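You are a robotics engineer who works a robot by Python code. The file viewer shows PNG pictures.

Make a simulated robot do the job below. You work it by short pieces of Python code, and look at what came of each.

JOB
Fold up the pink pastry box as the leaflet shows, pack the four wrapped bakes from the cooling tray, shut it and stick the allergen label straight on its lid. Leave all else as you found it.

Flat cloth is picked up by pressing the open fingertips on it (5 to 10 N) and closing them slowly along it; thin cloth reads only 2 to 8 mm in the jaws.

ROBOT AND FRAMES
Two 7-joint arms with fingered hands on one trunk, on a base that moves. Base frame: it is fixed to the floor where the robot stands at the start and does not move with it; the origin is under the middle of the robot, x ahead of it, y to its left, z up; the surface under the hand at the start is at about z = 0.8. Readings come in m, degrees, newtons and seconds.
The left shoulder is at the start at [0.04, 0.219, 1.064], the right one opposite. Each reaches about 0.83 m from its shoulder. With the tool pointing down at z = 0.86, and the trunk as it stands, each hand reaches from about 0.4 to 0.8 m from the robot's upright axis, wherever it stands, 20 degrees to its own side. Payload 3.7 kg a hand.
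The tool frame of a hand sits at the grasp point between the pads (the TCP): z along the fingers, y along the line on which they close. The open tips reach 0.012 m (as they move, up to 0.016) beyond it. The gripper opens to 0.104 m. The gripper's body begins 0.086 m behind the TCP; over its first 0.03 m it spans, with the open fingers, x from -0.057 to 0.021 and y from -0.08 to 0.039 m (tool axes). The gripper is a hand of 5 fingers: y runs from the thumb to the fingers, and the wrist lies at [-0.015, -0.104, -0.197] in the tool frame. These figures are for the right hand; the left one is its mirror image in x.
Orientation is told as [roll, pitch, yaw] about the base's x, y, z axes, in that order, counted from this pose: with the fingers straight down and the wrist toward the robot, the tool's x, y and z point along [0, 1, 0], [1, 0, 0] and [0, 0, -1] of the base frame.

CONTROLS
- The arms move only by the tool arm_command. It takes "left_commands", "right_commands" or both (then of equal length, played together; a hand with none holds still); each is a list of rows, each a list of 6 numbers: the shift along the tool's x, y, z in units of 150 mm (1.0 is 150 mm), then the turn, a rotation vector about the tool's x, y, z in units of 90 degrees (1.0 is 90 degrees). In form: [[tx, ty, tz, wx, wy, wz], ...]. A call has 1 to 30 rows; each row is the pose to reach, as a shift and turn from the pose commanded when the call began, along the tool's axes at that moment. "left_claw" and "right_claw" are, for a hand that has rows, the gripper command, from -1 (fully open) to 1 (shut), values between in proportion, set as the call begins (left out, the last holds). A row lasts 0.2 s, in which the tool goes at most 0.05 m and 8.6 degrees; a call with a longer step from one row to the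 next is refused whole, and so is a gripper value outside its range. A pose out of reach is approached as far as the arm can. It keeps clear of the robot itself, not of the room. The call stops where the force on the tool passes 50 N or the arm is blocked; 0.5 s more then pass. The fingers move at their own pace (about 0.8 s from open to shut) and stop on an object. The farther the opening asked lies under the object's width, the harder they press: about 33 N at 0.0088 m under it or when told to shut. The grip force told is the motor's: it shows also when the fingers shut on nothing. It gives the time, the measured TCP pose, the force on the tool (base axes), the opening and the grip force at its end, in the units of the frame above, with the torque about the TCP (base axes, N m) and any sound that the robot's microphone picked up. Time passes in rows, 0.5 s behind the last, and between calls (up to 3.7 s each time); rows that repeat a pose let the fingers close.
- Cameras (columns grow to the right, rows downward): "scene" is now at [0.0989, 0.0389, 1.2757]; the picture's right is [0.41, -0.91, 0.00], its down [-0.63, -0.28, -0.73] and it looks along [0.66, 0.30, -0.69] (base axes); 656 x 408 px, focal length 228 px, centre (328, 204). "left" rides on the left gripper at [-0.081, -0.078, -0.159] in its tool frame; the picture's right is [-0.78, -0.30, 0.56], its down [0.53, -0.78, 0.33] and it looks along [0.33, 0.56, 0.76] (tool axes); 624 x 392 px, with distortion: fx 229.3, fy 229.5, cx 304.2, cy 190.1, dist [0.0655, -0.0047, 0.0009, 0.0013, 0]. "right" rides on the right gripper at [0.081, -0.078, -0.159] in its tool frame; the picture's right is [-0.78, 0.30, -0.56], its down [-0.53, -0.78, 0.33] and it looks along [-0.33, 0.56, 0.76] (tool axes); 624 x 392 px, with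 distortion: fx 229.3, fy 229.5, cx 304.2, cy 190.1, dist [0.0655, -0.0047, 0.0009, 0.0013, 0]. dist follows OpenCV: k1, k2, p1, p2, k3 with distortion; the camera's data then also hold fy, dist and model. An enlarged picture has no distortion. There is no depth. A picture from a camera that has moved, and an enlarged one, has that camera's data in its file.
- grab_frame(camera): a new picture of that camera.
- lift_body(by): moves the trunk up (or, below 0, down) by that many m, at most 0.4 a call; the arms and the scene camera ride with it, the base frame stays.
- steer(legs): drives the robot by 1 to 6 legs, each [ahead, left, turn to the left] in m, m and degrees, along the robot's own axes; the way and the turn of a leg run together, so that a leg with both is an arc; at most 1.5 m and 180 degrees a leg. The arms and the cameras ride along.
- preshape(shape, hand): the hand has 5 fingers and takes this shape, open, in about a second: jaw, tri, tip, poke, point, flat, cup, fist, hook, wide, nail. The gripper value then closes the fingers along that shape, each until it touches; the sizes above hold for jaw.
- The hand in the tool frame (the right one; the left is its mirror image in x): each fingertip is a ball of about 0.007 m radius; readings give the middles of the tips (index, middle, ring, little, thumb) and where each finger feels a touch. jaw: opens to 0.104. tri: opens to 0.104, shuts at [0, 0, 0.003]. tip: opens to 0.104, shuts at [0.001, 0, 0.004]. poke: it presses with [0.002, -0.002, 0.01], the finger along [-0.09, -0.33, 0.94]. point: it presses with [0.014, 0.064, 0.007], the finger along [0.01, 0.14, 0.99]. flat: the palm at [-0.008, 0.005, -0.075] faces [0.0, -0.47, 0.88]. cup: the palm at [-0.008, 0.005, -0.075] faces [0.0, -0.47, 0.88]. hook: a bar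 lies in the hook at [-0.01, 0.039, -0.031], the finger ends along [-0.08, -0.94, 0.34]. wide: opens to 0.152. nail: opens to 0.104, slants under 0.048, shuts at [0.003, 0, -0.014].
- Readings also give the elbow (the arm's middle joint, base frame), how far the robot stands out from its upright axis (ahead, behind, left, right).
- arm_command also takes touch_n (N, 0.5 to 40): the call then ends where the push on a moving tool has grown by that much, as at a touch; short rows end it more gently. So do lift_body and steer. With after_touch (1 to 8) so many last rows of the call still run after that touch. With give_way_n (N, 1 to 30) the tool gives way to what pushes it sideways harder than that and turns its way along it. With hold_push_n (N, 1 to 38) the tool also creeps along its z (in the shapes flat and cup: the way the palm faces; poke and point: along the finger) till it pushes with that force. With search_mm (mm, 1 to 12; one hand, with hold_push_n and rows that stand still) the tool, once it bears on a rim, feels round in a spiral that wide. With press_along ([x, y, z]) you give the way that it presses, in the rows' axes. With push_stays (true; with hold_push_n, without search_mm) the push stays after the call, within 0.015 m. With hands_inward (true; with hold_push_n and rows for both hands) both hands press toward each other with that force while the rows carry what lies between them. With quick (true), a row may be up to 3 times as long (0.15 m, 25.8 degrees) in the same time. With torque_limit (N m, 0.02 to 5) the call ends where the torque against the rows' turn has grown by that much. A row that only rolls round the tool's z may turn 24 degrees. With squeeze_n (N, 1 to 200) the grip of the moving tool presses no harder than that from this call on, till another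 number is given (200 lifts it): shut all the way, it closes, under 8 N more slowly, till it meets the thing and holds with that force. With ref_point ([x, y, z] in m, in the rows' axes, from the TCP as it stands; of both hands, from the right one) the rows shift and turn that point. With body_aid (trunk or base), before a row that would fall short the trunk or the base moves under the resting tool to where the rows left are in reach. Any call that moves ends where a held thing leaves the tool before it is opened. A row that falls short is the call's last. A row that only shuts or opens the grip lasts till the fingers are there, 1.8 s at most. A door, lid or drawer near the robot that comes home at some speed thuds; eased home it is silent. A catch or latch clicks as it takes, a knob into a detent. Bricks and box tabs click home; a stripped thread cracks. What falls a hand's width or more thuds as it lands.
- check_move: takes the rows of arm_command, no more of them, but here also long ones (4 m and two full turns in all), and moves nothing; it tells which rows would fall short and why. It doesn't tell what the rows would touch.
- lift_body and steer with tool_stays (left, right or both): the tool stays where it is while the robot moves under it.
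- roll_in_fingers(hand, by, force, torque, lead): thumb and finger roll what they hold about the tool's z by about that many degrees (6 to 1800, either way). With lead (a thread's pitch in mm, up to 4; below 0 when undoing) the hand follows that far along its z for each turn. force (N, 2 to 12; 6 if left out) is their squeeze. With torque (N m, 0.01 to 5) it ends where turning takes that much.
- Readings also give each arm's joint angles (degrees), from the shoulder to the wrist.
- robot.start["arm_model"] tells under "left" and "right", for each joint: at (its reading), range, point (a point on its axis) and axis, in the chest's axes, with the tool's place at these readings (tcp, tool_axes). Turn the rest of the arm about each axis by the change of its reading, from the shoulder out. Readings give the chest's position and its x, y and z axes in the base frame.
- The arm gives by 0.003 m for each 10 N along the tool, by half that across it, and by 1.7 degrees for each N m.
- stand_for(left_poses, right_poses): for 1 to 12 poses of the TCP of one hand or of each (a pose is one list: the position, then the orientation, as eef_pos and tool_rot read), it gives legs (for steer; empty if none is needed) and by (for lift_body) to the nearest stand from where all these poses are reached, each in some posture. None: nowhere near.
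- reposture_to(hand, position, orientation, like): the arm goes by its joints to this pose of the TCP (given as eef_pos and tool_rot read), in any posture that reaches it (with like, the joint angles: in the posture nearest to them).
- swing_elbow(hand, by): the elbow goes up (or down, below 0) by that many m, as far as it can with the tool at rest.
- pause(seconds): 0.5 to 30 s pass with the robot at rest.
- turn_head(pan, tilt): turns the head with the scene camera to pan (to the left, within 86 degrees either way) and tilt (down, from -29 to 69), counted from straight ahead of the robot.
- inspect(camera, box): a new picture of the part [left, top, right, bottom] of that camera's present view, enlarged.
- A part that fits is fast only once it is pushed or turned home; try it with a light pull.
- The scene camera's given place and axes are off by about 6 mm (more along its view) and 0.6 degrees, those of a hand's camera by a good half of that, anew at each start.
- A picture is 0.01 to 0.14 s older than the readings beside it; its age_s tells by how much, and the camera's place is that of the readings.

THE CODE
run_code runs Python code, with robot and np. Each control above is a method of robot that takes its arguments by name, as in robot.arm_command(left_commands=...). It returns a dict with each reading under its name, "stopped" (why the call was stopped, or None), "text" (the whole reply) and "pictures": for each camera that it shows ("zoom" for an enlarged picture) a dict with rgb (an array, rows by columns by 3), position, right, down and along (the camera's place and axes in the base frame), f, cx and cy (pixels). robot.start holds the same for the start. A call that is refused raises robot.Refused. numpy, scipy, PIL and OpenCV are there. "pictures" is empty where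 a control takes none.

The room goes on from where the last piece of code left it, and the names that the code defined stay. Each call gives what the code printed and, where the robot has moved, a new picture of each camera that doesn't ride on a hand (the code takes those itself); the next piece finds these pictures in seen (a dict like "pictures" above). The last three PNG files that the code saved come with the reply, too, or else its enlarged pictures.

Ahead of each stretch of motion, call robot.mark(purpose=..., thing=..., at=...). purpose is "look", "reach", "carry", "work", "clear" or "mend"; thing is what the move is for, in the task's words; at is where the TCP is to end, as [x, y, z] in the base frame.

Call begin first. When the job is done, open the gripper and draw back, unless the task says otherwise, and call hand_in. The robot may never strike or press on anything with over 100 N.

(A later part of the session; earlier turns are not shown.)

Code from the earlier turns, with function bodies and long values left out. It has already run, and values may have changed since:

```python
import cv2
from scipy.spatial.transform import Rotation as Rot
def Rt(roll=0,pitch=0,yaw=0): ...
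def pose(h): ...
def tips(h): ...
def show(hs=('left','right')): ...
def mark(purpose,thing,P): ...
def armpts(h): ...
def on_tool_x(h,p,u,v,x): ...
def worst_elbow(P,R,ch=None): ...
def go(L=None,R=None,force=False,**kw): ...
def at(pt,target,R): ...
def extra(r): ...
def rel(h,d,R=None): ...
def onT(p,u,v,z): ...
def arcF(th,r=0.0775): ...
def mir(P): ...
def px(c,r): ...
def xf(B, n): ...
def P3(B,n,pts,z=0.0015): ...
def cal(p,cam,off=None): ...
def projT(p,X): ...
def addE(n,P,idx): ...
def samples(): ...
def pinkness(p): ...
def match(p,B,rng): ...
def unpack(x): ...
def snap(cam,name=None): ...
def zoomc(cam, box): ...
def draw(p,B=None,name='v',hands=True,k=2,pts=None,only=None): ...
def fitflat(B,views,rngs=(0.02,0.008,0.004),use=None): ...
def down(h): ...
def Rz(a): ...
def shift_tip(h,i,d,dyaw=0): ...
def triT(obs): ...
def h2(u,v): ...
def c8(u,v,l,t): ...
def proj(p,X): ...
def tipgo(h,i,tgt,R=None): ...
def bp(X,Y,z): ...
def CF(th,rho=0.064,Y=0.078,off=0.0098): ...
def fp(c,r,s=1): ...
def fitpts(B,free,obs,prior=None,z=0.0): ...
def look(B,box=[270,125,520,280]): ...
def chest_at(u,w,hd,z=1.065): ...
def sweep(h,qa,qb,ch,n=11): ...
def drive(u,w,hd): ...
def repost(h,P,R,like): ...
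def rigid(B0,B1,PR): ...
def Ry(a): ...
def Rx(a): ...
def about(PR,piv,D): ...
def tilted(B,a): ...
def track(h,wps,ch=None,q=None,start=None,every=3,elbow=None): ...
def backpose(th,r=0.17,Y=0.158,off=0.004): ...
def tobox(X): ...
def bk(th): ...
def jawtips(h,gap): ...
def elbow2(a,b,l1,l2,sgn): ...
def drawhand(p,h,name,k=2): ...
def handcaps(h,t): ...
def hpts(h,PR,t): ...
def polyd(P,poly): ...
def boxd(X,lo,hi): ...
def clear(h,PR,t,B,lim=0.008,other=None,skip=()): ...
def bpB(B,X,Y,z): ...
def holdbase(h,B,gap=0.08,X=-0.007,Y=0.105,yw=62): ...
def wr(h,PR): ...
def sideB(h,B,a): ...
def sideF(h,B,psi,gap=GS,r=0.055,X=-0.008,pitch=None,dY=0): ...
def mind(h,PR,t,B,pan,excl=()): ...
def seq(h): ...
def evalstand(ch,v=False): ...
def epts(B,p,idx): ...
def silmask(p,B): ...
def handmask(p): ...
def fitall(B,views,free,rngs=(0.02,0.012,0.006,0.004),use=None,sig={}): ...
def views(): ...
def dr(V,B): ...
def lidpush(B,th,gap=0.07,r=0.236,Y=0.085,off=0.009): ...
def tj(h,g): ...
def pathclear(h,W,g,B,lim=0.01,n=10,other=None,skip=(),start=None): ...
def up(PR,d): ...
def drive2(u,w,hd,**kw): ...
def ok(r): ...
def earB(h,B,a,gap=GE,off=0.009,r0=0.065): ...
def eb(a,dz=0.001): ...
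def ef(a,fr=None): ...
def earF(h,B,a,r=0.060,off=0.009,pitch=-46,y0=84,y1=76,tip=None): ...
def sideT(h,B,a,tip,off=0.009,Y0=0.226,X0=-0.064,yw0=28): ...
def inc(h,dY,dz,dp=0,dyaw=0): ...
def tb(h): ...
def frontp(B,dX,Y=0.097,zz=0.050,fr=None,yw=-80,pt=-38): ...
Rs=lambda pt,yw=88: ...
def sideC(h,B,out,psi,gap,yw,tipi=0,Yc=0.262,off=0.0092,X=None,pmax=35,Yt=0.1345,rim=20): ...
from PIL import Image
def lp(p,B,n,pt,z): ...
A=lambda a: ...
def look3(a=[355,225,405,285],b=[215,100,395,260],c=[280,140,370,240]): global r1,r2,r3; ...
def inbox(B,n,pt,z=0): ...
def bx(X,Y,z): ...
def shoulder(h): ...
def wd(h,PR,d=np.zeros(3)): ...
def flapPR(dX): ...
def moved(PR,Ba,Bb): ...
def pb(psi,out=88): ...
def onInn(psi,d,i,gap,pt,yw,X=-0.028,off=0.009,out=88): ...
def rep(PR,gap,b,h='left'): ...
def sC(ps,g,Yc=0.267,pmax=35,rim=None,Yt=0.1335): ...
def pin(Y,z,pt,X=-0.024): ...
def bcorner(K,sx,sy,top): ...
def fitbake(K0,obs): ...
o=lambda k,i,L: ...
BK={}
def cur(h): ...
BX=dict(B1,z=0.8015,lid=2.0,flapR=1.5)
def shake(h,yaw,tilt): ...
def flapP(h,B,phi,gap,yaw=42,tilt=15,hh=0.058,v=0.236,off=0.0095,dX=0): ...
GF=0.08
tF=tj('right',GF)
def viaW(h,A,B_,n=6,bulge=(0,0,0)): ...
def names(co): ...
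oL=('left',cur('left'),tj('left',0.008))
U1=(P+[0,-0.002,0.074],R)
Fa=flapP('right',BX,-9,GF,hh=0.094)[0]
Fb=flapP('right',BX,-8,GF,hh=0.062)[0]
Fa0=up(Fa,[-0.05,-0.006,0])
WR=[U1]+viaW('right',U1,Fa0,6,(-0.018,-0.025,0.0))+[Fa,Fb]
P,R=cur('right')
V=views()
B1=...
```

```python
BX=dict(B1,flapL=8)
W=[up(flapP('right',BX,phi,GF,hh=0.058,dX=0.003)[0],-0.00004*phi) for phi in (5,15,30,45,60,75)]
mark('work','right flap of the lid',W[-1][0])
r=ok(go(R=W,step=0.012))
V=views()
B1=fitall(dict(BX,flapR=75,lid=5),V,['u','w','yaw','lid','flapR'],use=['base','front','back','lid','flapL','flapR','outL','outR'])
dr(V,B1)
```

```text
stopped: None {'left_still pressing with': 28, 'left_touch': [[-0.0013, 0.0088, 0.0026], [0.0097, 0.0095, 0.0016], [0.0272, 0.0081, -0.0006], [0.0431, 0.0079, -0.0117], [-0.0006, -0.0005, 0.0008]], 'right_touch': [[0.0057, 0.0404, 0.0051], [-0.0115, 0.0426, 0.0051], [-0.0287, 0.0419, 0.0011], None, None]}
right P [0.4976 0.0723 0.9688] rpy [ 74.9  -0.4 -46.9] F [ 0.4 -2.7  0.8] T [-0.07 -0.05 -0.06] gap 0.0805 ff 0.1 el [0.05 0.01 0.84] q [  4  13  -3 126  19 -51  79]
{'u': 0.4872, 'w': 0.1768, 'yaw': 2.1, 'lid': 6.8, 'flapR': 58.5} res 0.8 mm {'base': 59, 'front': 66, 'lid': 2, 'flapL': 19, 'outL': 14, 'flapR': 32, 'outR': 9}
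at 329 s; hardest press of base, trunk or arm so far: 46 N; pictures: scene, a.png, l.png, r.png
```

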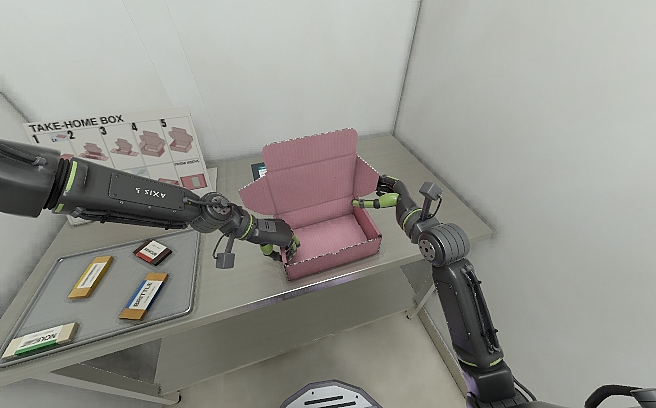

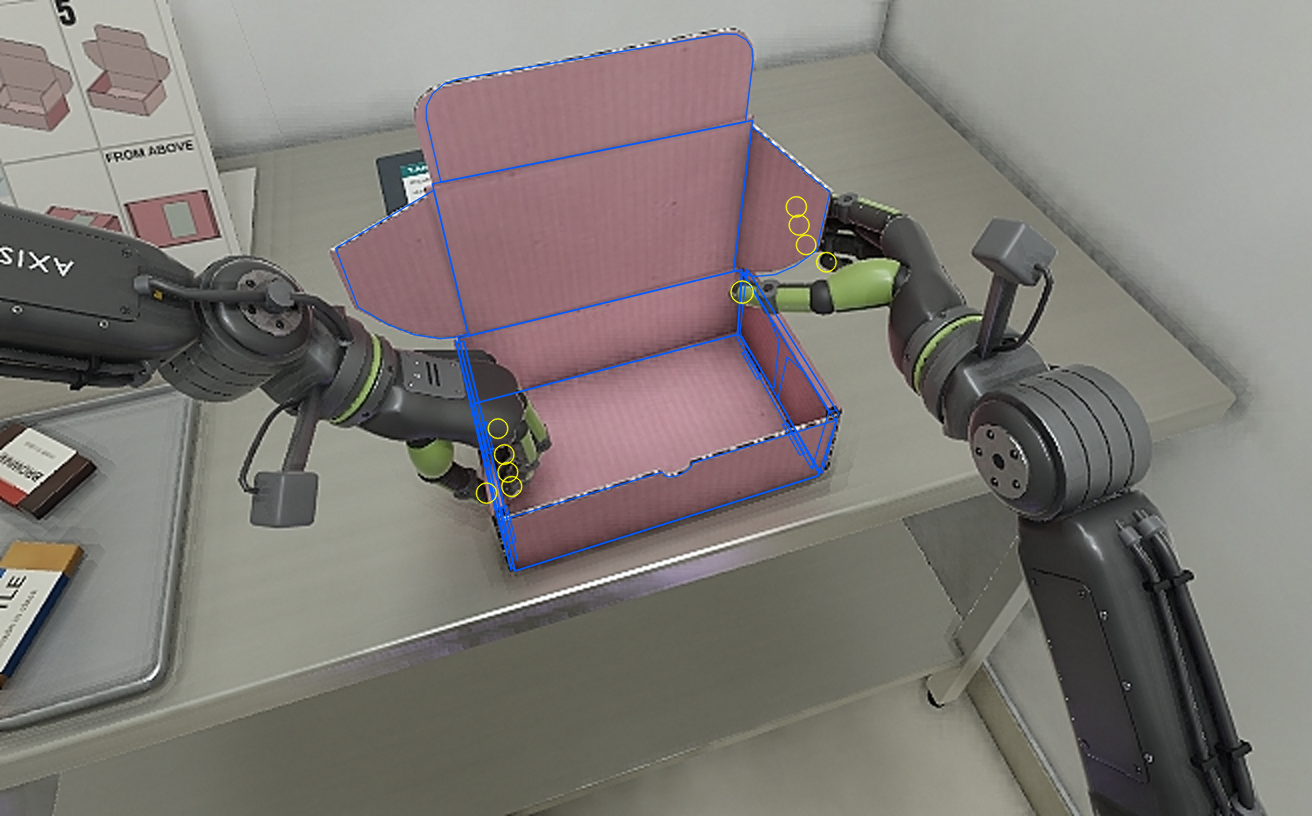

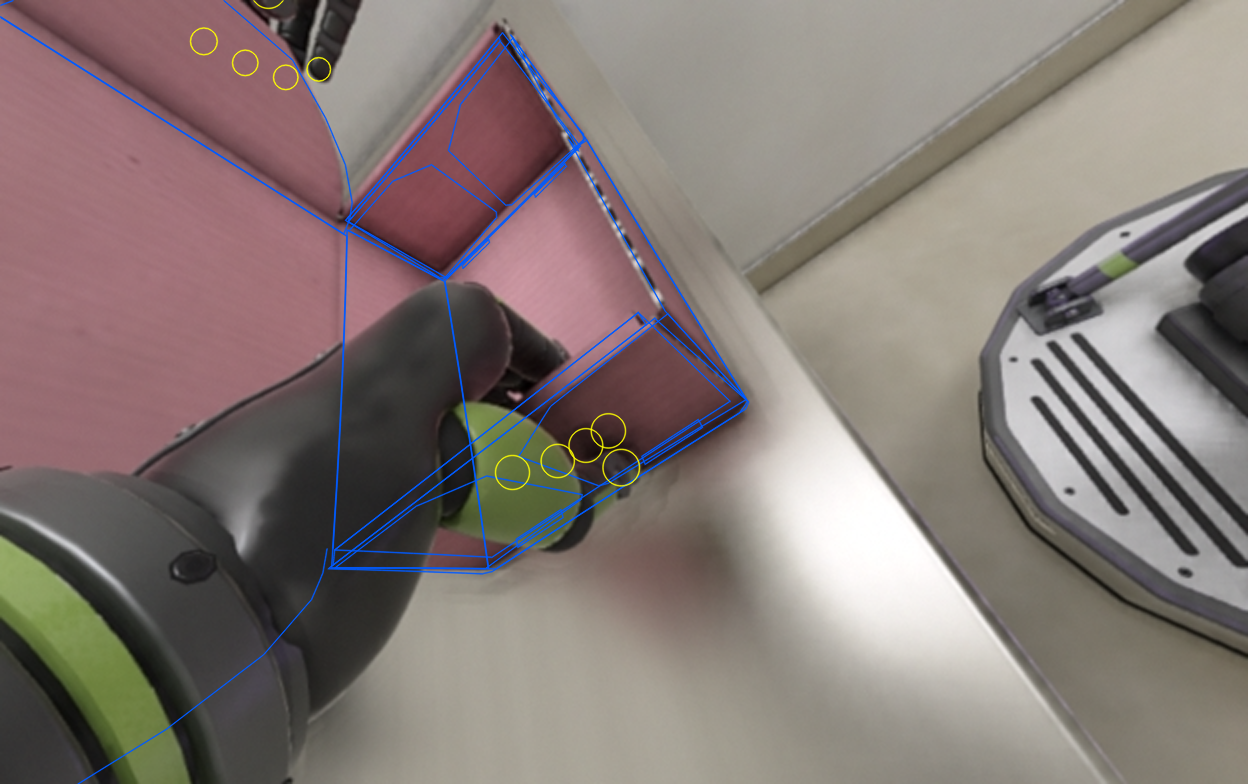

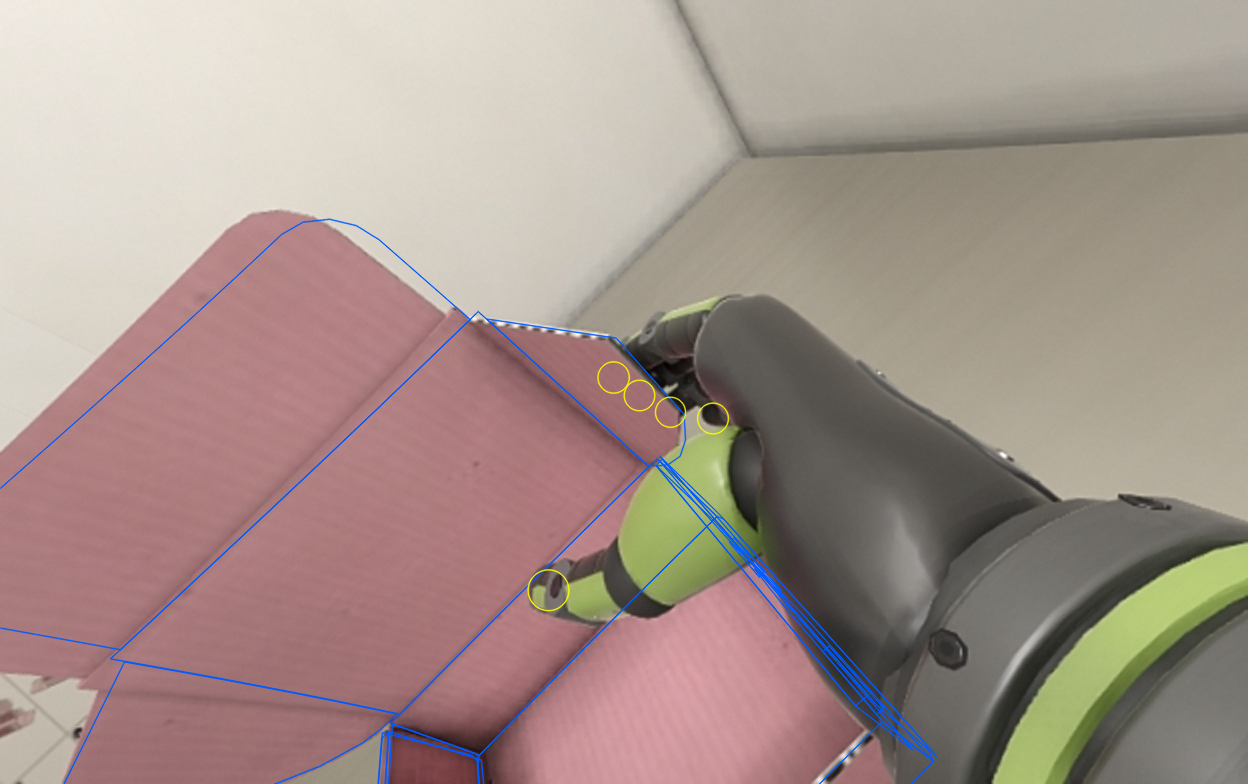

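```python
B1=fitall(dict(B1,roll=-1.5,z=0.8045,w=0.1745,yaw=1.5),V,['u','w','z','roll','yaw','lid','back','flapR','flapL'],use=['base','front','back','lid','flapL','flapR','outL','outR'],rngs=(0.008,0.005,0.004))
R_,t_=xf(B1,'flapR'); print(np.round((tips('right')-t_)@R_,4))
print(inbox(B1,'flapR',[(0.1601,-0.1238),(0.1642,-0.1344),(0.1784,-0.1521)]))
r2=robot.inspect(camera='scene',box=[345,170,405,225])['pictures']['zoom']; Image.fromarray(r2['rgb']).resize((1312,816),Image.LANCZOS).save('a.png')
r3=robot.inspect(camera='left',box=[140,60,220,140])['pictures']['zoom']; Image.fromarray(r3['rgb']).resize((1248,784),Image.LANCZOS).save('l.png')
```

```text
{'u': 0.4863, 'w': 0.1758, 'z': 0.8059, 'roll': -1.4, 'yaw': 1.8, 'lid': 8.8, 'back': 86.0, 'flapR': 57.9, 'flapL': 6.1} res 0.4 mm {'base': 59, 'front': 73, 'lid': 3, 'flapL': 27, 'outL': 13, 'flapR': 34, 'outR': 42}
[[ 0.2478 -0.1568 -0.0045]
 [ 0.2322 -0.1619 -0.0044]
 [ 0.2164 -0.1706 -0.0047]
 [ 0.2064 -0.1884 -0.008 ]
 [ 0.2487 -0.1737  0.0895]]
[[ 0.0753 -0.1187  0.0796]
 [ 0.066  -0.1243  0.0829]
 [ 0.0499 -0.1337  0.0958]]
at 329 s; hardest press of base, trunk or arm so far: 46 N; pictures: a.png, l.png
```

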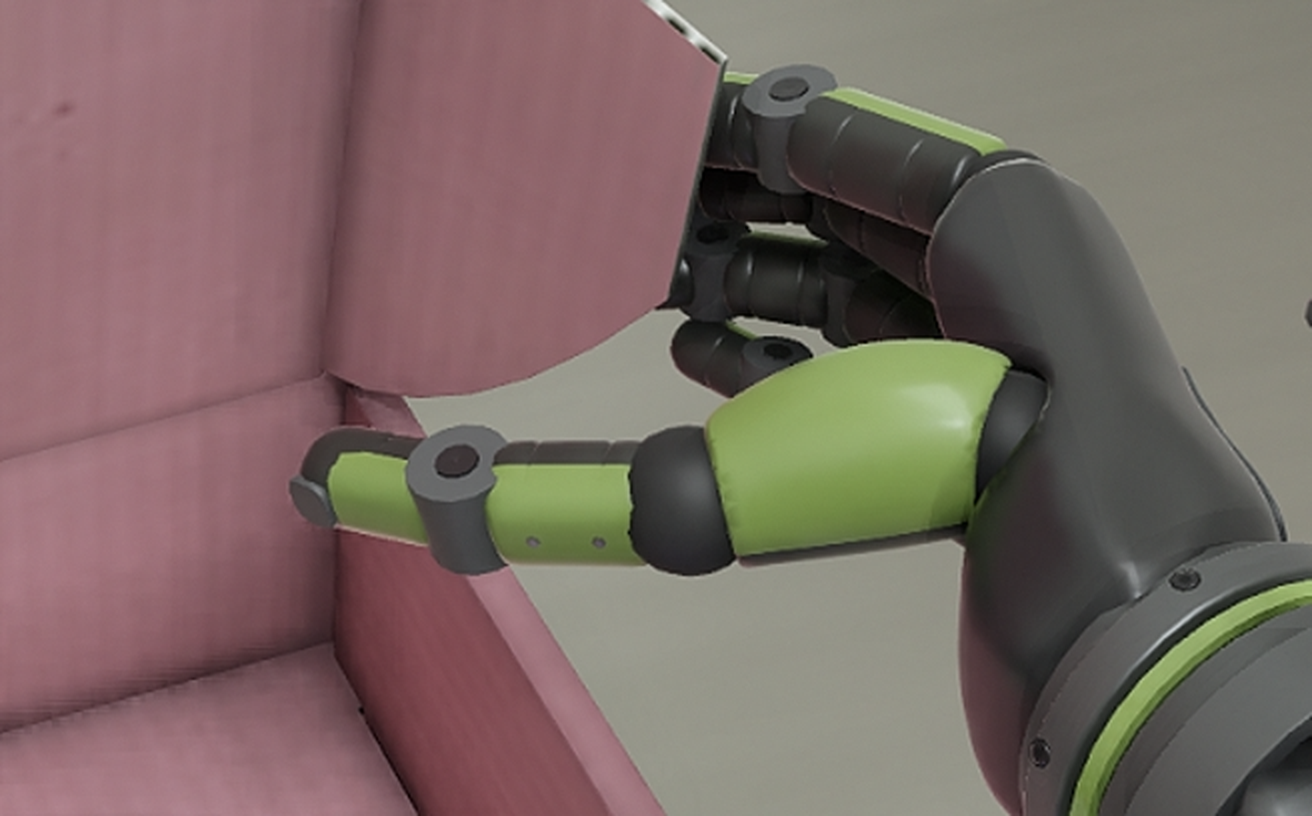

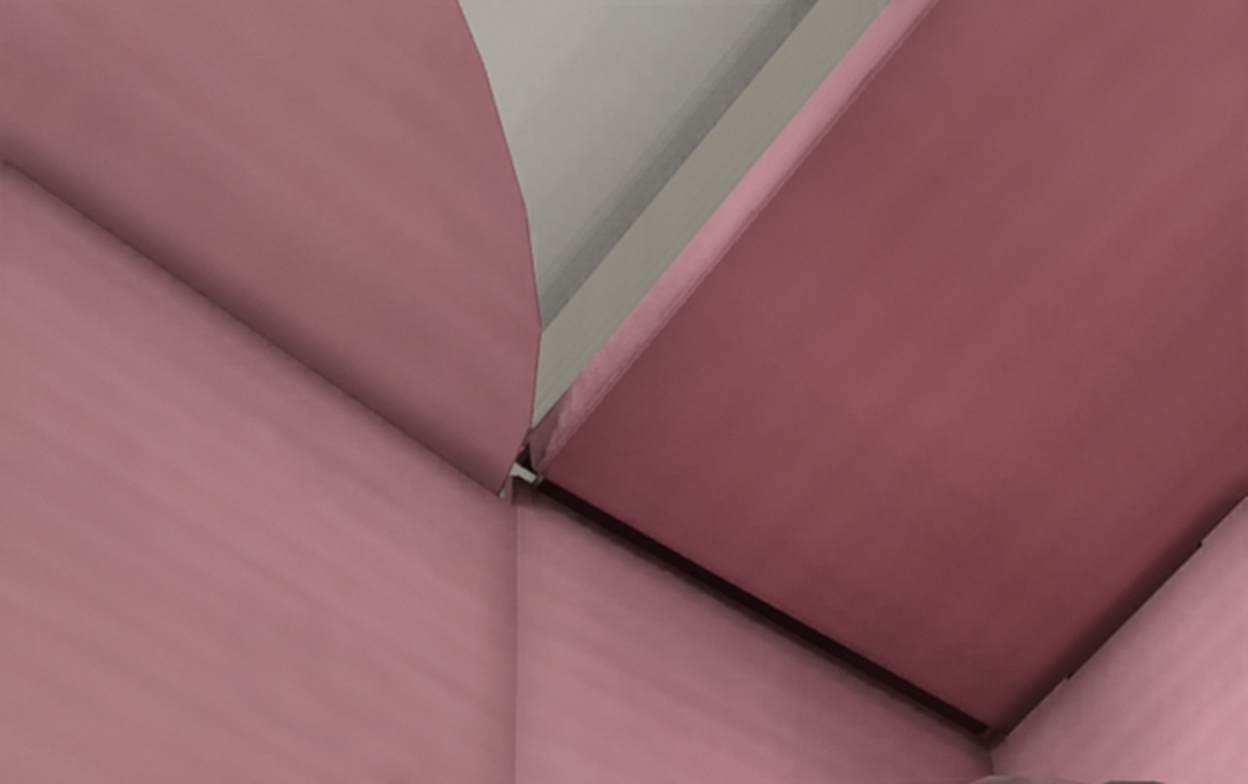

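```python
Bt=dict(B1,roll=0,z=0.8015,w=0.1746,yaw=1.5,lid=7)
W=[flapP('right',dict(Bt,lid=l),phi,GF,hh=hh,v=v,off=0.006)[0] for phi,hh,v,l in ((70,0.050,0.2335,8),(85,0.051,0.231,7.5),(100,0.052,0.229,6.5),(118,0.053,0.227,5.5))]
print(cur('right')[0],[np.round(w[0],3) for w in W])
print(clear('right',W[-1],tF,dict(Bt,flapR=118),lim=0.015,other=oL))
r=ok(go(R=W,step=0.01))
V=views()
B1=fitall(dict(Bt,flapR=115,lid=6),V,['u','w','z','roll','yaw','lid','flapR'],use=['base','front','back','lid','flapL','flapR','outL','outR'],rngs=(0.008,0.005,0.004))
dr(V,B1)
```

```text
[0.4978 0.0733 0.9685] [array([0.491, 0.073, 0.964]), array([0.486, 0.085, 0.961]), array([0.485, 0.099, 0.96 ]), array([0.489, 0.116, 0.959])]
index2/flapR:-8 middle2/flapR:-4 ring2/flapR:5
stopped: None {'left_still pressing with': 28, 'left_touch': [[-0.0014, 0.0092, 0.0035], [0.0108, 0.0087, 0.0023], [0.0275, 0.009, 0.0007], [0.0434, 0.0078, -0.012], [-0.0009, -0.0002, 0.0013]], 'right_touch': [[0.008, 0.0479, 0.0096], None, None, None, None]}
right P [0.4894 0.1136 0.958 ] rpy [ 75.2   0.1 -46.8] F [-0.3 -3.3  1.5] T [-0.02 -0.04 -0.11] gap 0.0798 ff 0.1 el [0.03 0.02 0.83] q [  2  12 -11 128   8 -50  87]
{'u': 0.4871, 'w': 0.1752, 'z': 0.8045, 'roll': -1.1, 'yaw': 1.6, 'lid': 6.0, 'flapR': 114.7} res 0.7 mm {'base': 55, 'front': 65, 'lid': 13, 'flapL': 39, 'outL': 15, 'flapR': 20, 'outR': 32}
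at 331 s; hardest press of base, trunk or arm so far: 46 N; pictures: scene, a.png, l.png, r.png
```

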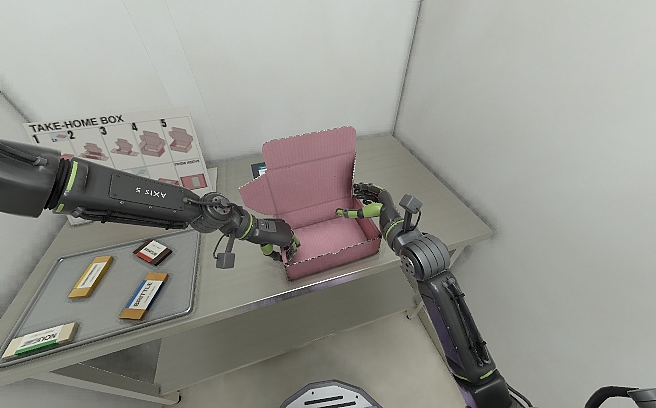

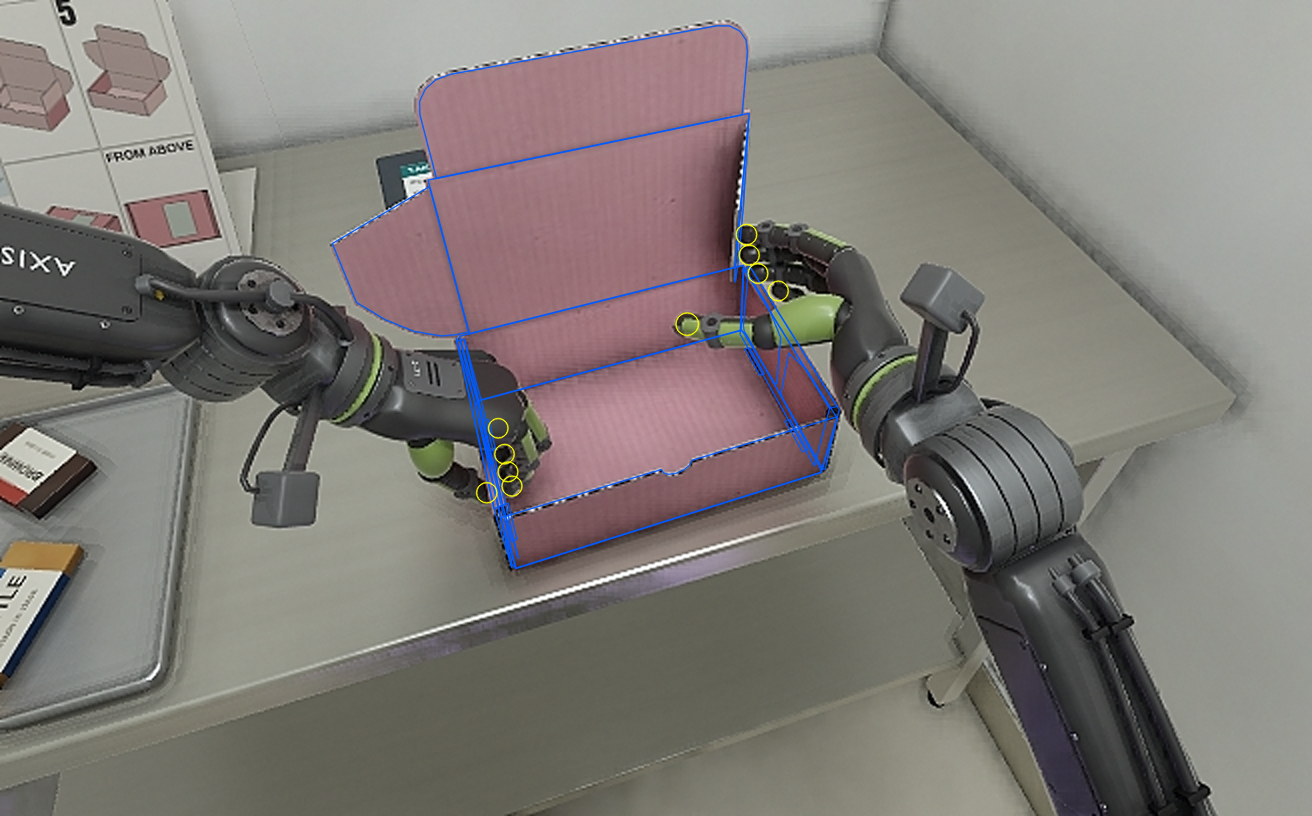

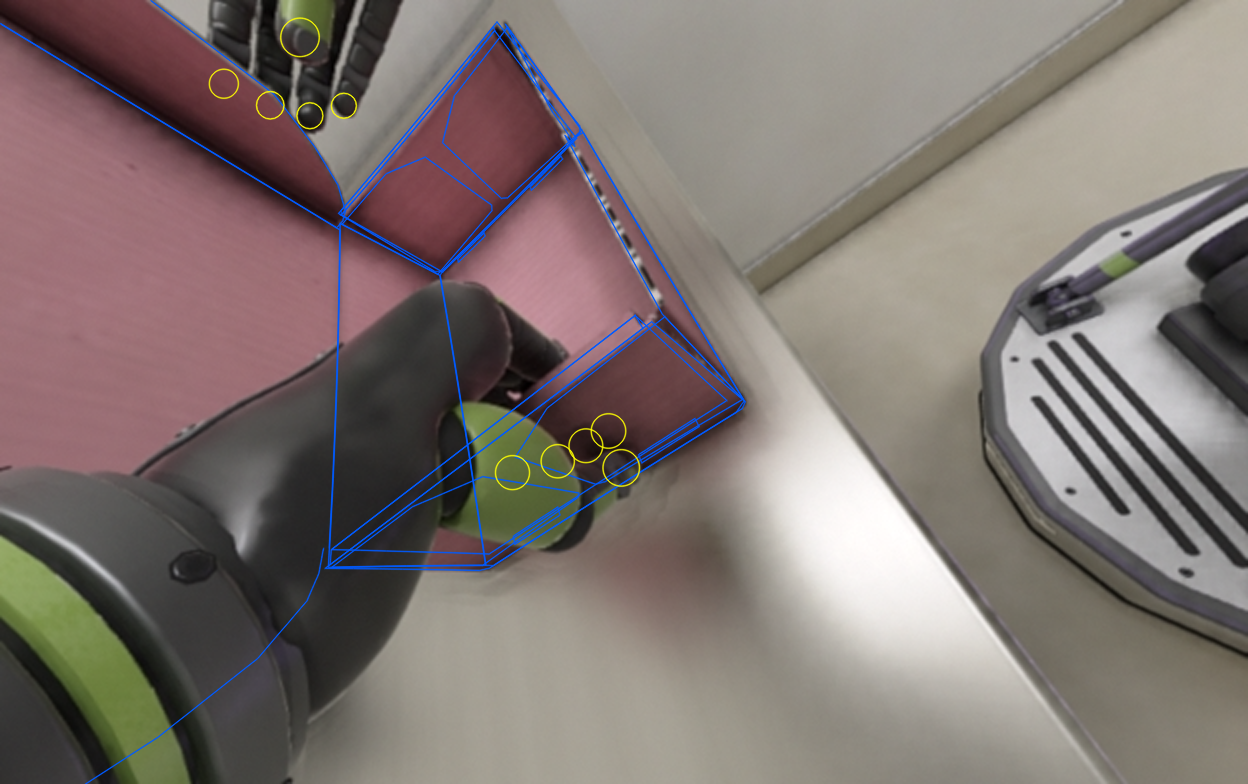

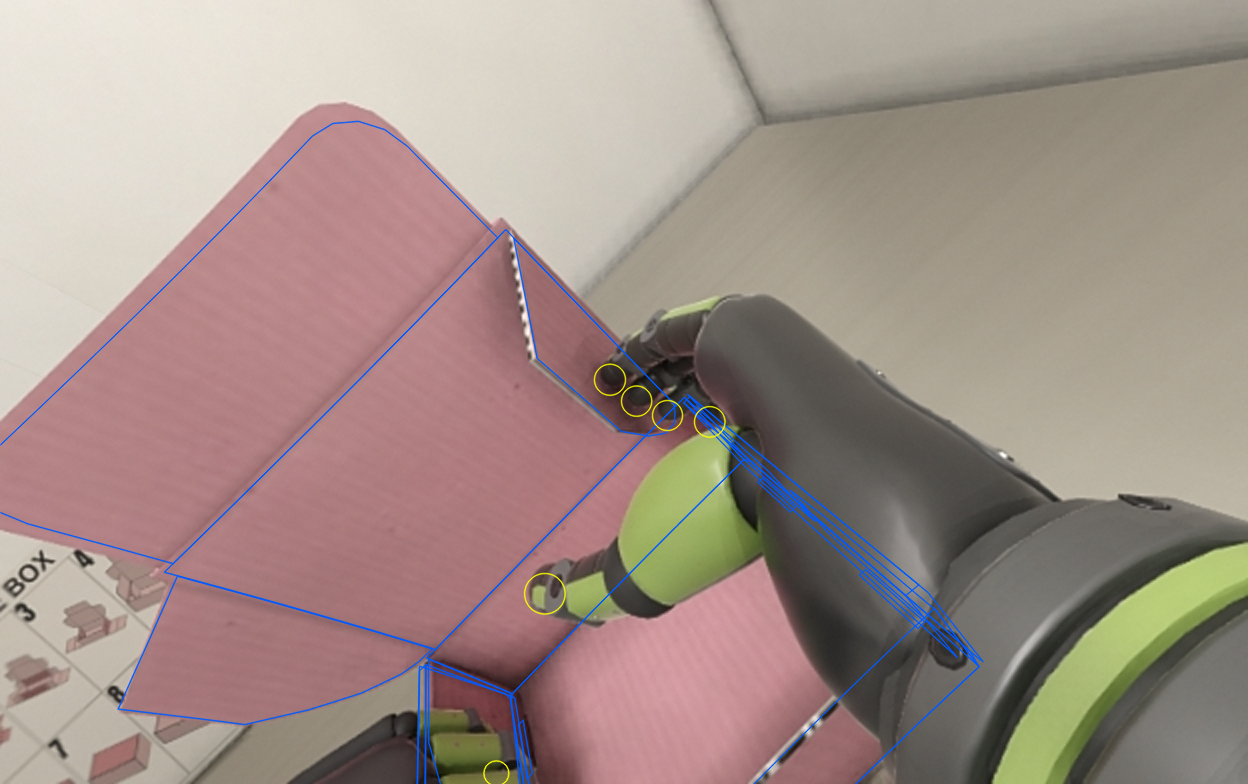

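```python
W=[flapP('right',dict(Bt,lid=l),phi,GF,hh=hh,v=v,off=0.006)[0] for phi,hh,v,l in ((124,0.053,0.226,4.5),(100,0.054,0.228,4.5),(66,0.058,0.229,4.5))]
r=ok(go(R=W[:1],step=0.008,quiet=True))
mark('clear','right flap of the lid',W[-1][0])
r=ok(go(R=W[1:],step=0.016))
V=views()
B1=fitall(dict(Bt,flapR=84,lid=5),V,['u','w','z','roll','yaw','lid','flapR'],use=['base','front','back','lid','flapL','flapR','outL','outR'],rngs=(0.012,0.006,0.004))
dr(V,B1)
```

```text
stopped: None {'left_still pressing with': 28, 'left_touch': [[-0.0016, 0.0093, 0.0036], [0.0102, 0.0093, 0.0022], [0.0271, 0.0074, 0.0006], [0.0427, 0.008, -0.0131], [-0.001, -0.0011, 0.001]], 'right_touch': [[0.0091, 0.0504, 0.0106], None, None, None, None]}
stopped: None {'left_still pressing with': 28, 'left_touch': [[-0.001, 0.0083, 0.0027], [0.0099, 0.0088, 0.0025], [0.0271, 0.0088, -0.0012], [0.0435, 0.0084, -0.0131], [-0.0012, 0.0003, 0.0011]]}
right P [0.4926 0.0655 0.9614] rpy [ 75.1  -0.1 -45.7] F [ 0.2  0.4 -1.4] T [-0.01  0.01  0.05] gap 0.08 ff 0.0 el [ 0.03 -0.03  0.85] q [  4  21  -6 126  20 -46  86]
{'u': 0.4879, 'w': 0.1762, 'z': 0.8024, 'roll': 0.6, 'yaw': 2.3, 'lid': 3.8, 'flapR': 82.1} res 0.6 mm {'base': 40, 'front': 54, 'lid': 20, 'flapL': 45, 'outL': 18, 'flapR': 45, 'outR': 43}
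at 334 s; hardest press of base, trunk or arm so far: 46 N; pictures: scene, a.png, l.png, r.png
```

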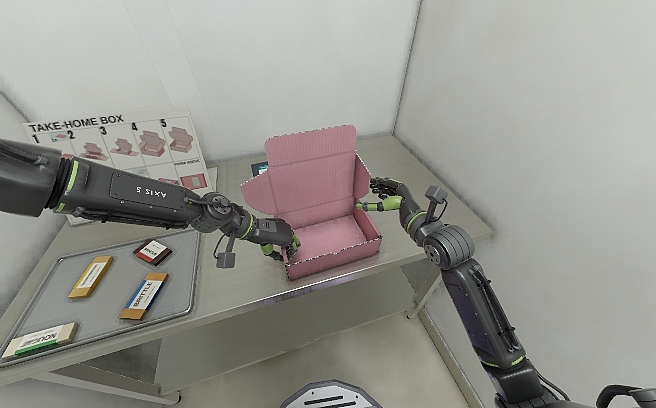

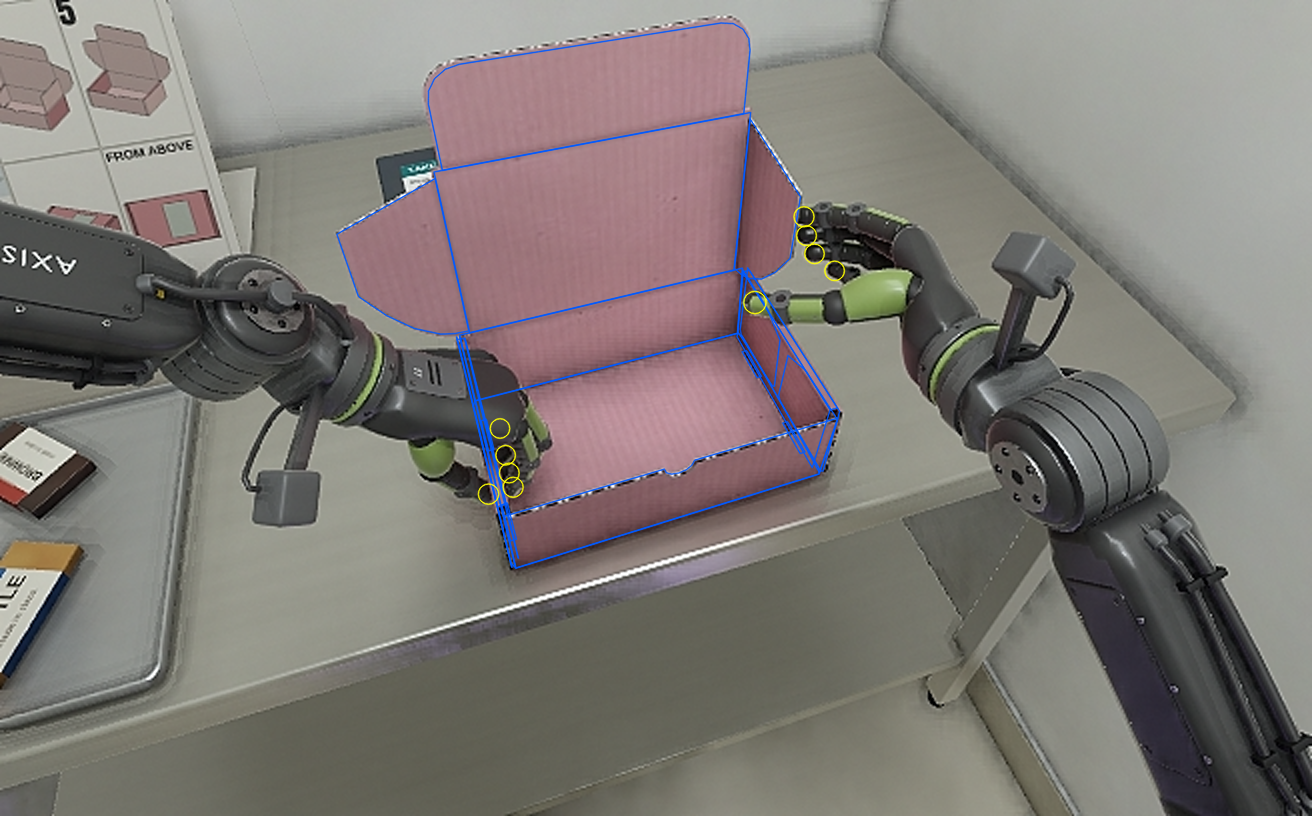

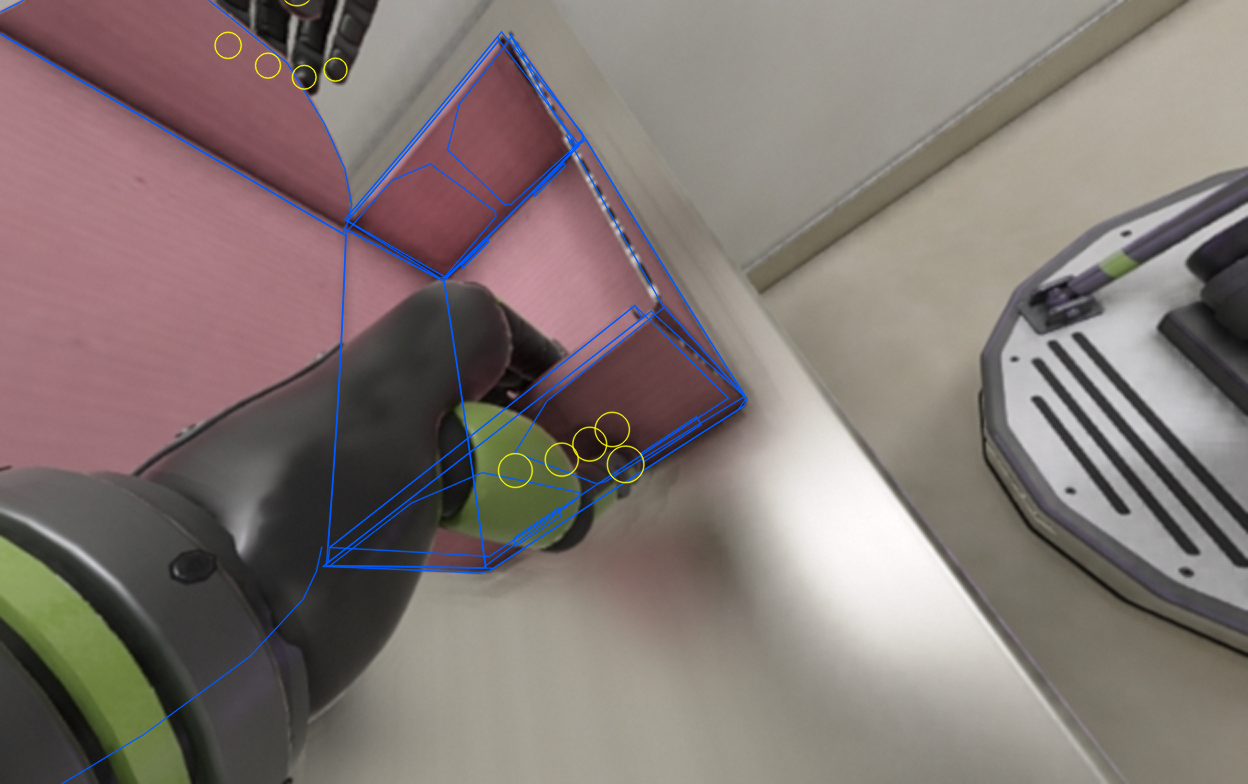

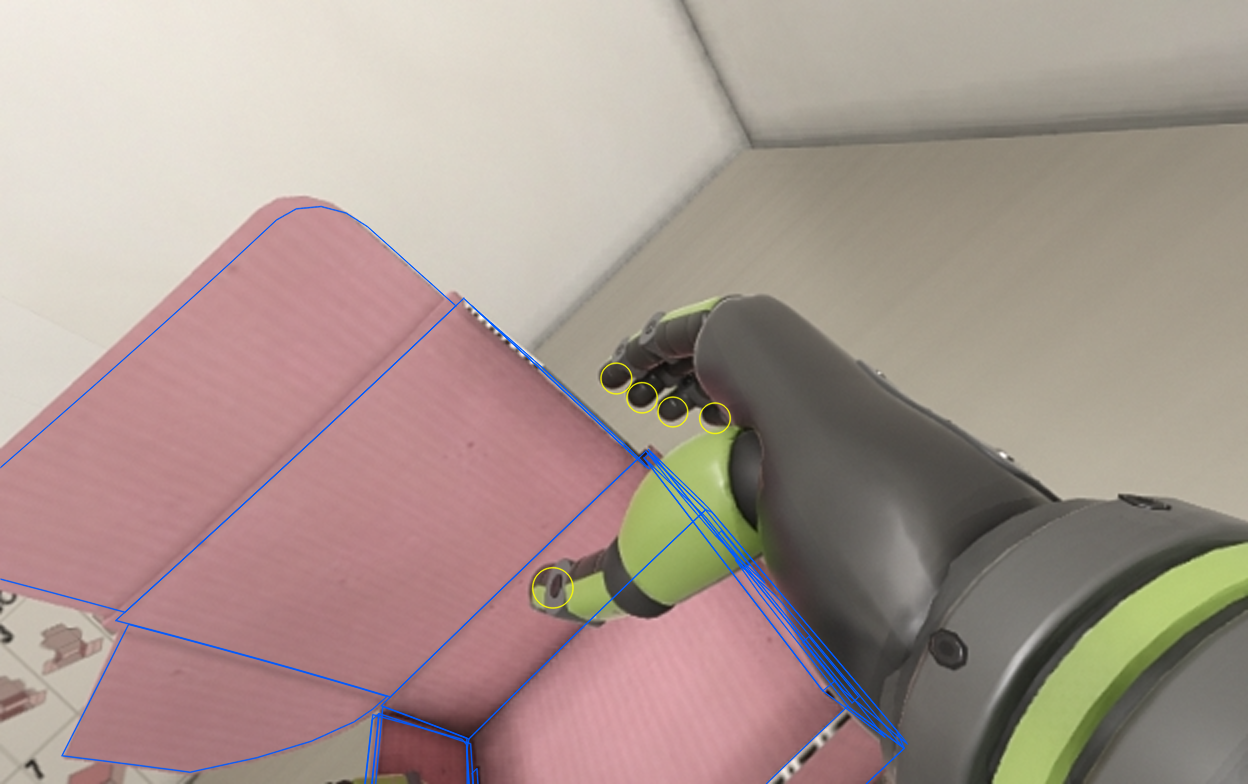

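```python
BX=dict(B1,roll=0,z=0.8015,u=0.4872,w=0.1752,yaw=1.8)
def grasp(k,yaw,z=0.8150,dx=-0.003):
    K=BK[k]; R=Rt(0,-1,yaw); return (np.array([K[0],K[1],z])+R[:,0]*dx,R)
YW={'brittle':BK['brittle'][2]-90,'short':BK['short'][2]-90,'nougat':BK['nougat'][2]-90,'brownie':BK['brownie'][2]-90}
PLm,RLm=pose('left'); UL=(PLm+[0,0.002,0.075],RLm)
for k in BK:
    for yw in (YW[k],YW[k]+180):
        G=grasp(k,yw); print(k,round(yw),wr('left',G),wd('left',G))
G=grasp('brittle',YW['brittle']); pre=up(G,0.05)
WL=[UL,(np.array([0.46,0.42,0.905]),Rt(0,-1,-98)),up(G,0.07),G]
r=go(L=WL,check=True)
```

```text
brittle -111 [0.517 0.723 1.01 ] 0.499
brittle 69 [0.417 0.532 1.01 ] 0.358
short -102 [0.595 0.871 1.01 ] 0.637
short 78 [0.528 0.665 1.01 ] 0.487
nougat 1 [0.316 0.823 1.01 ] 0.409
nougat 181 [0.532 0.801 1.01 ] 0.548
brownie -43 [0.524 0.717 1.01 ] 0.502
brownie 137 [0.667 0.555 1.01 ] 0.599
13 every row is in reach
left fingertips at the last pose, as now bent (base frame): [[0.249, 0.729, 0.816], [0.261, 0.729, 0.817], [0.277, 0.728, 0.819], [0.293, 0.727, 0.831], [0.249, 0.747, 0.818]]
at 334 s; hardest press of base, trunk or arm so far: 46 N; pictures: scene
```

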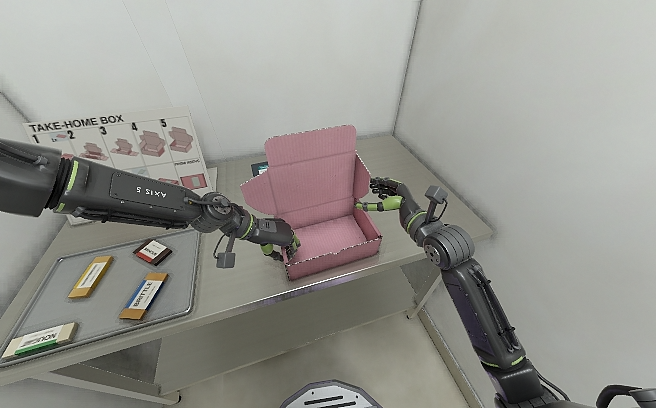

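```python
PK=(np.array([0.435,-0.012,0.915]),Rt(0,-3,88))
A0=up(cur('right'),[-0.02,-0.03,0.0])
WRr=[A0]+viaW('right',A0,PK,6,(-0.02,-0.02,0.0))
pathclear('right',WRr,0.05,BX,lim=0.02,n=20)
GB=0.07
WL=[(np.array([0.46,0.42,0.905]),Rt(0,-1,-98)),up(G,0.055)]
pathclear('left',[UL]+WL,0.045,BX,lim=0.008,n=16,start=(PLm,RLm))
mark('clear','left wall of the box',UL[0])
r=ok(go(L=[(PLm+[0,0.001,0.001],RLm)],lg=0.04,step=0.007,quiet=True))
r=ok(go(L=[UL],R=[A0],step=0.025,quiet=True))
mark('reach','brittle',G[0])
r=ok(go(L=WL,R=WRr[1:],lg=GB,rg=0.04,step=0.03,rstep=8.3))
pl=snap('left'); Image.fromarray(pl['rgb']).resize((1248,784),Image.LANCZOS).save('l.png')
```

```text
r 1 [0.472 0.043 0.966] index2/flapR:20
r 2 [0.471 0.052 0.971] index2/flapR:9 middle2/flapR:14
r 3 [0.469 0.06  0.977] index2/flapR:0 middle2/flapR:4 ring2/flapR:13
r 4 [0.466 0.067 0.979] index2/flapR:1 middle2/flapR:2 ring2/flapR:6 index1/flapR:20
r 5 [0.461 0.073 0.98 ] middle2/flapR:2 index2/flapR:3 ring2/flapR:4 index1/flapR:12 middle1/flapR:14 little2/flapR:20
r 6 [0.456 0.079 0.98 ] middle2/flapR:0 ring2/flapR:3 middle1/flapR:3 index2/flapR:11 index1/flapR:12 little2/flapR:14 ring1/flapR:15
r 7 [0.45  0.082 0.979] middle1/flapR:1 ring2/flapR:2 middle2/flapR:2 ring1/flapR:5 little2/flapR:11 index1/flapR:18 index2/flapR:19
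r 8 [0.444 0.083 0.975] ring1/flapR:-2 ring2/flapR:0 middle1/flapR:6 middle2/flapR:8 little2/flapR:11 little1/flapR:19
r 9 [0.438 0.085 0.972] ring1/flapR:-1 ring2/flapR:1 little2/flapR:11 little1/flapR:12 middle1/flapR:15 middle2/flapR:17
r 10 [0.433 0.083 0.967] ring1/flapR:6 little1/flapR:7 ring2/flapR:8 little2/flapR:9
r 11 [0.428 0.079 0.961] little1/flapR:6 little2/flapR:8 ring1/flapR:12 ring2/flapR:14
r 12 [0.424 0.074 0.955] little1/flapR:7 little2/flapR:9 ring1/flapR:18
r 13 [0.42  0.068 0.949] little1/flapR:10 little2/flapR:12
r 14 [0.42  0.057 0.943] little1/flapR:11 little2/flapR:13
r 15 [0.42  0.047 0.936] little1/flapR:13 little2/flapR:15
r 16 [0.42  0.036 0.93 ] little1/flapR:16 little2/flapR:18
r 17 [0.425 0.02  0.925] little1/flapR:16 little2/flapR:18
r 18 [0.43  0.004 0.92 ] little1/flapR:18 little2/flapR:20
left P [0.4634 0.6299 0.87  ] rpy [  -0.2   -0.9 -111.4] F [ 0.2 -0.8 -0.2] T [0.   0.01 0.01] gap 0.07 ff 0.0 el [0.24 0.79 1.15] q [ 101   73 -120   83  -45   78   76]
right P [ 0.4325 -0.0108  0.9123] rpy [-0.1 -2.8 87.6] F [-1.   0.2 -1. ] T [0.01 0.03 0.  ] gap 0.0393 ff 0.0 el [ 0.16 -0.18  1.03] q [ 55  49 -42  85 103 -92 -68]
at 342 s; hardest press of base, trunk or arm so far: 46 N; pictures: scene, l.png
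```

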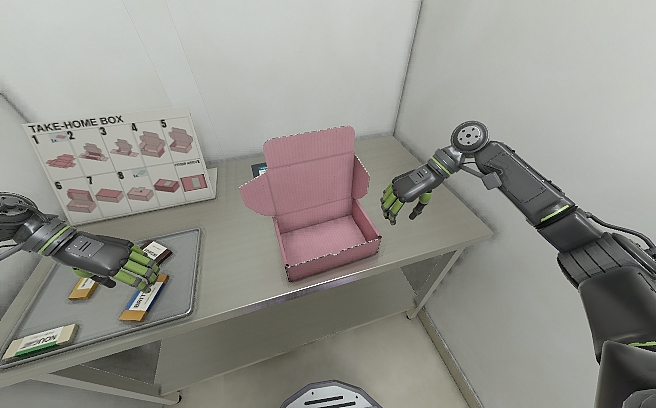

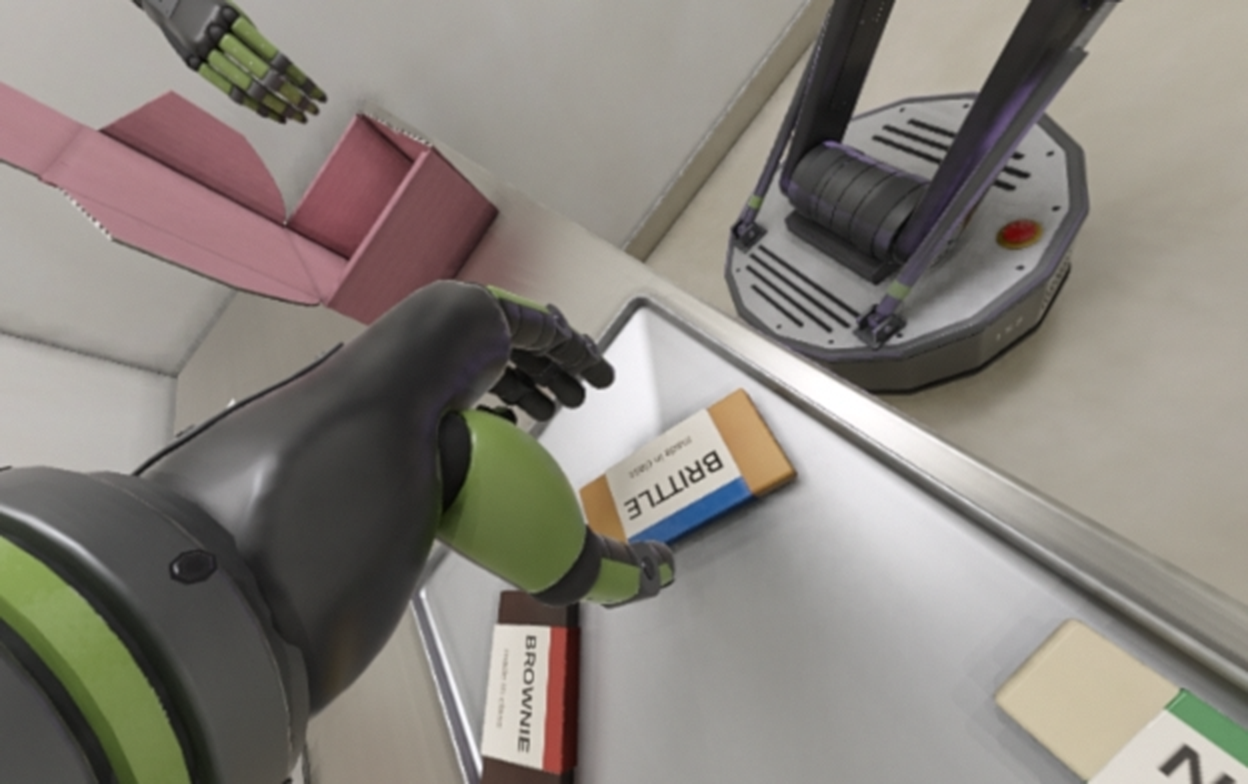

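```python
V=views()
B1=fitall(BX,V,['u','w','yaw','front','back','lid','flapL','flapR'],use=['base','front','back','lid','flapL','flapR','outL','outR'],rngs=(0.012,0.006,0.004))
def drawK(p,name,keys=None,s=2):
    im=cv2.resize(p['rgb'],None,fx=s,fy=s,interpolation=cv2.INTER_CUBIC)
    for k,K in BK.items():
        if keys and k not in keys: continue
        C8={c:projT(p,bcorner(K,*c))[0]*s+(s-1)/2 for c in [(a,b,t) for a in(1,-1) for b in(1,-1) for t in(0,1)]}
        if max(np.abs(v).max() for v in C8.values())>5000: continue
        for c in C8:
            for d in C8:
                if sum(x!=y for x,y in zip(c,d))==1: cv2.line(im,tuple(np.int32(C8[c])),tuple(np.int32(C8[d])),(255,0,255),1,cv2.LINE_AA)
    Image.fromarray(im).save(name)
zl=robot.inspect(camera='left',box=[270,180,420,290])['pictures']['zoom']; drawK(zl,'l.png',['brittle'])
drawK(V[1],'r.png'); draw(V[0],B1,'a')
```

```text
{'u': 0.4889, 'w': 0.1812, 'yaw': 3.1, 'front': 88.6, 'back': 86.3, 'lid': 3.1, 'flapL': 5.2, 'flapR': 78.1} res 0.7 mm {'base': 29, 'front': 67, 'back': 13, 'lid': 9, 'flapL': 54, 'outL': 63, 'flapR': 50, 'outR': 25}
at 342 s; hardest press of base, trunk or arm so far: 46 N; pictures: l.png, r.png, a.png
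```

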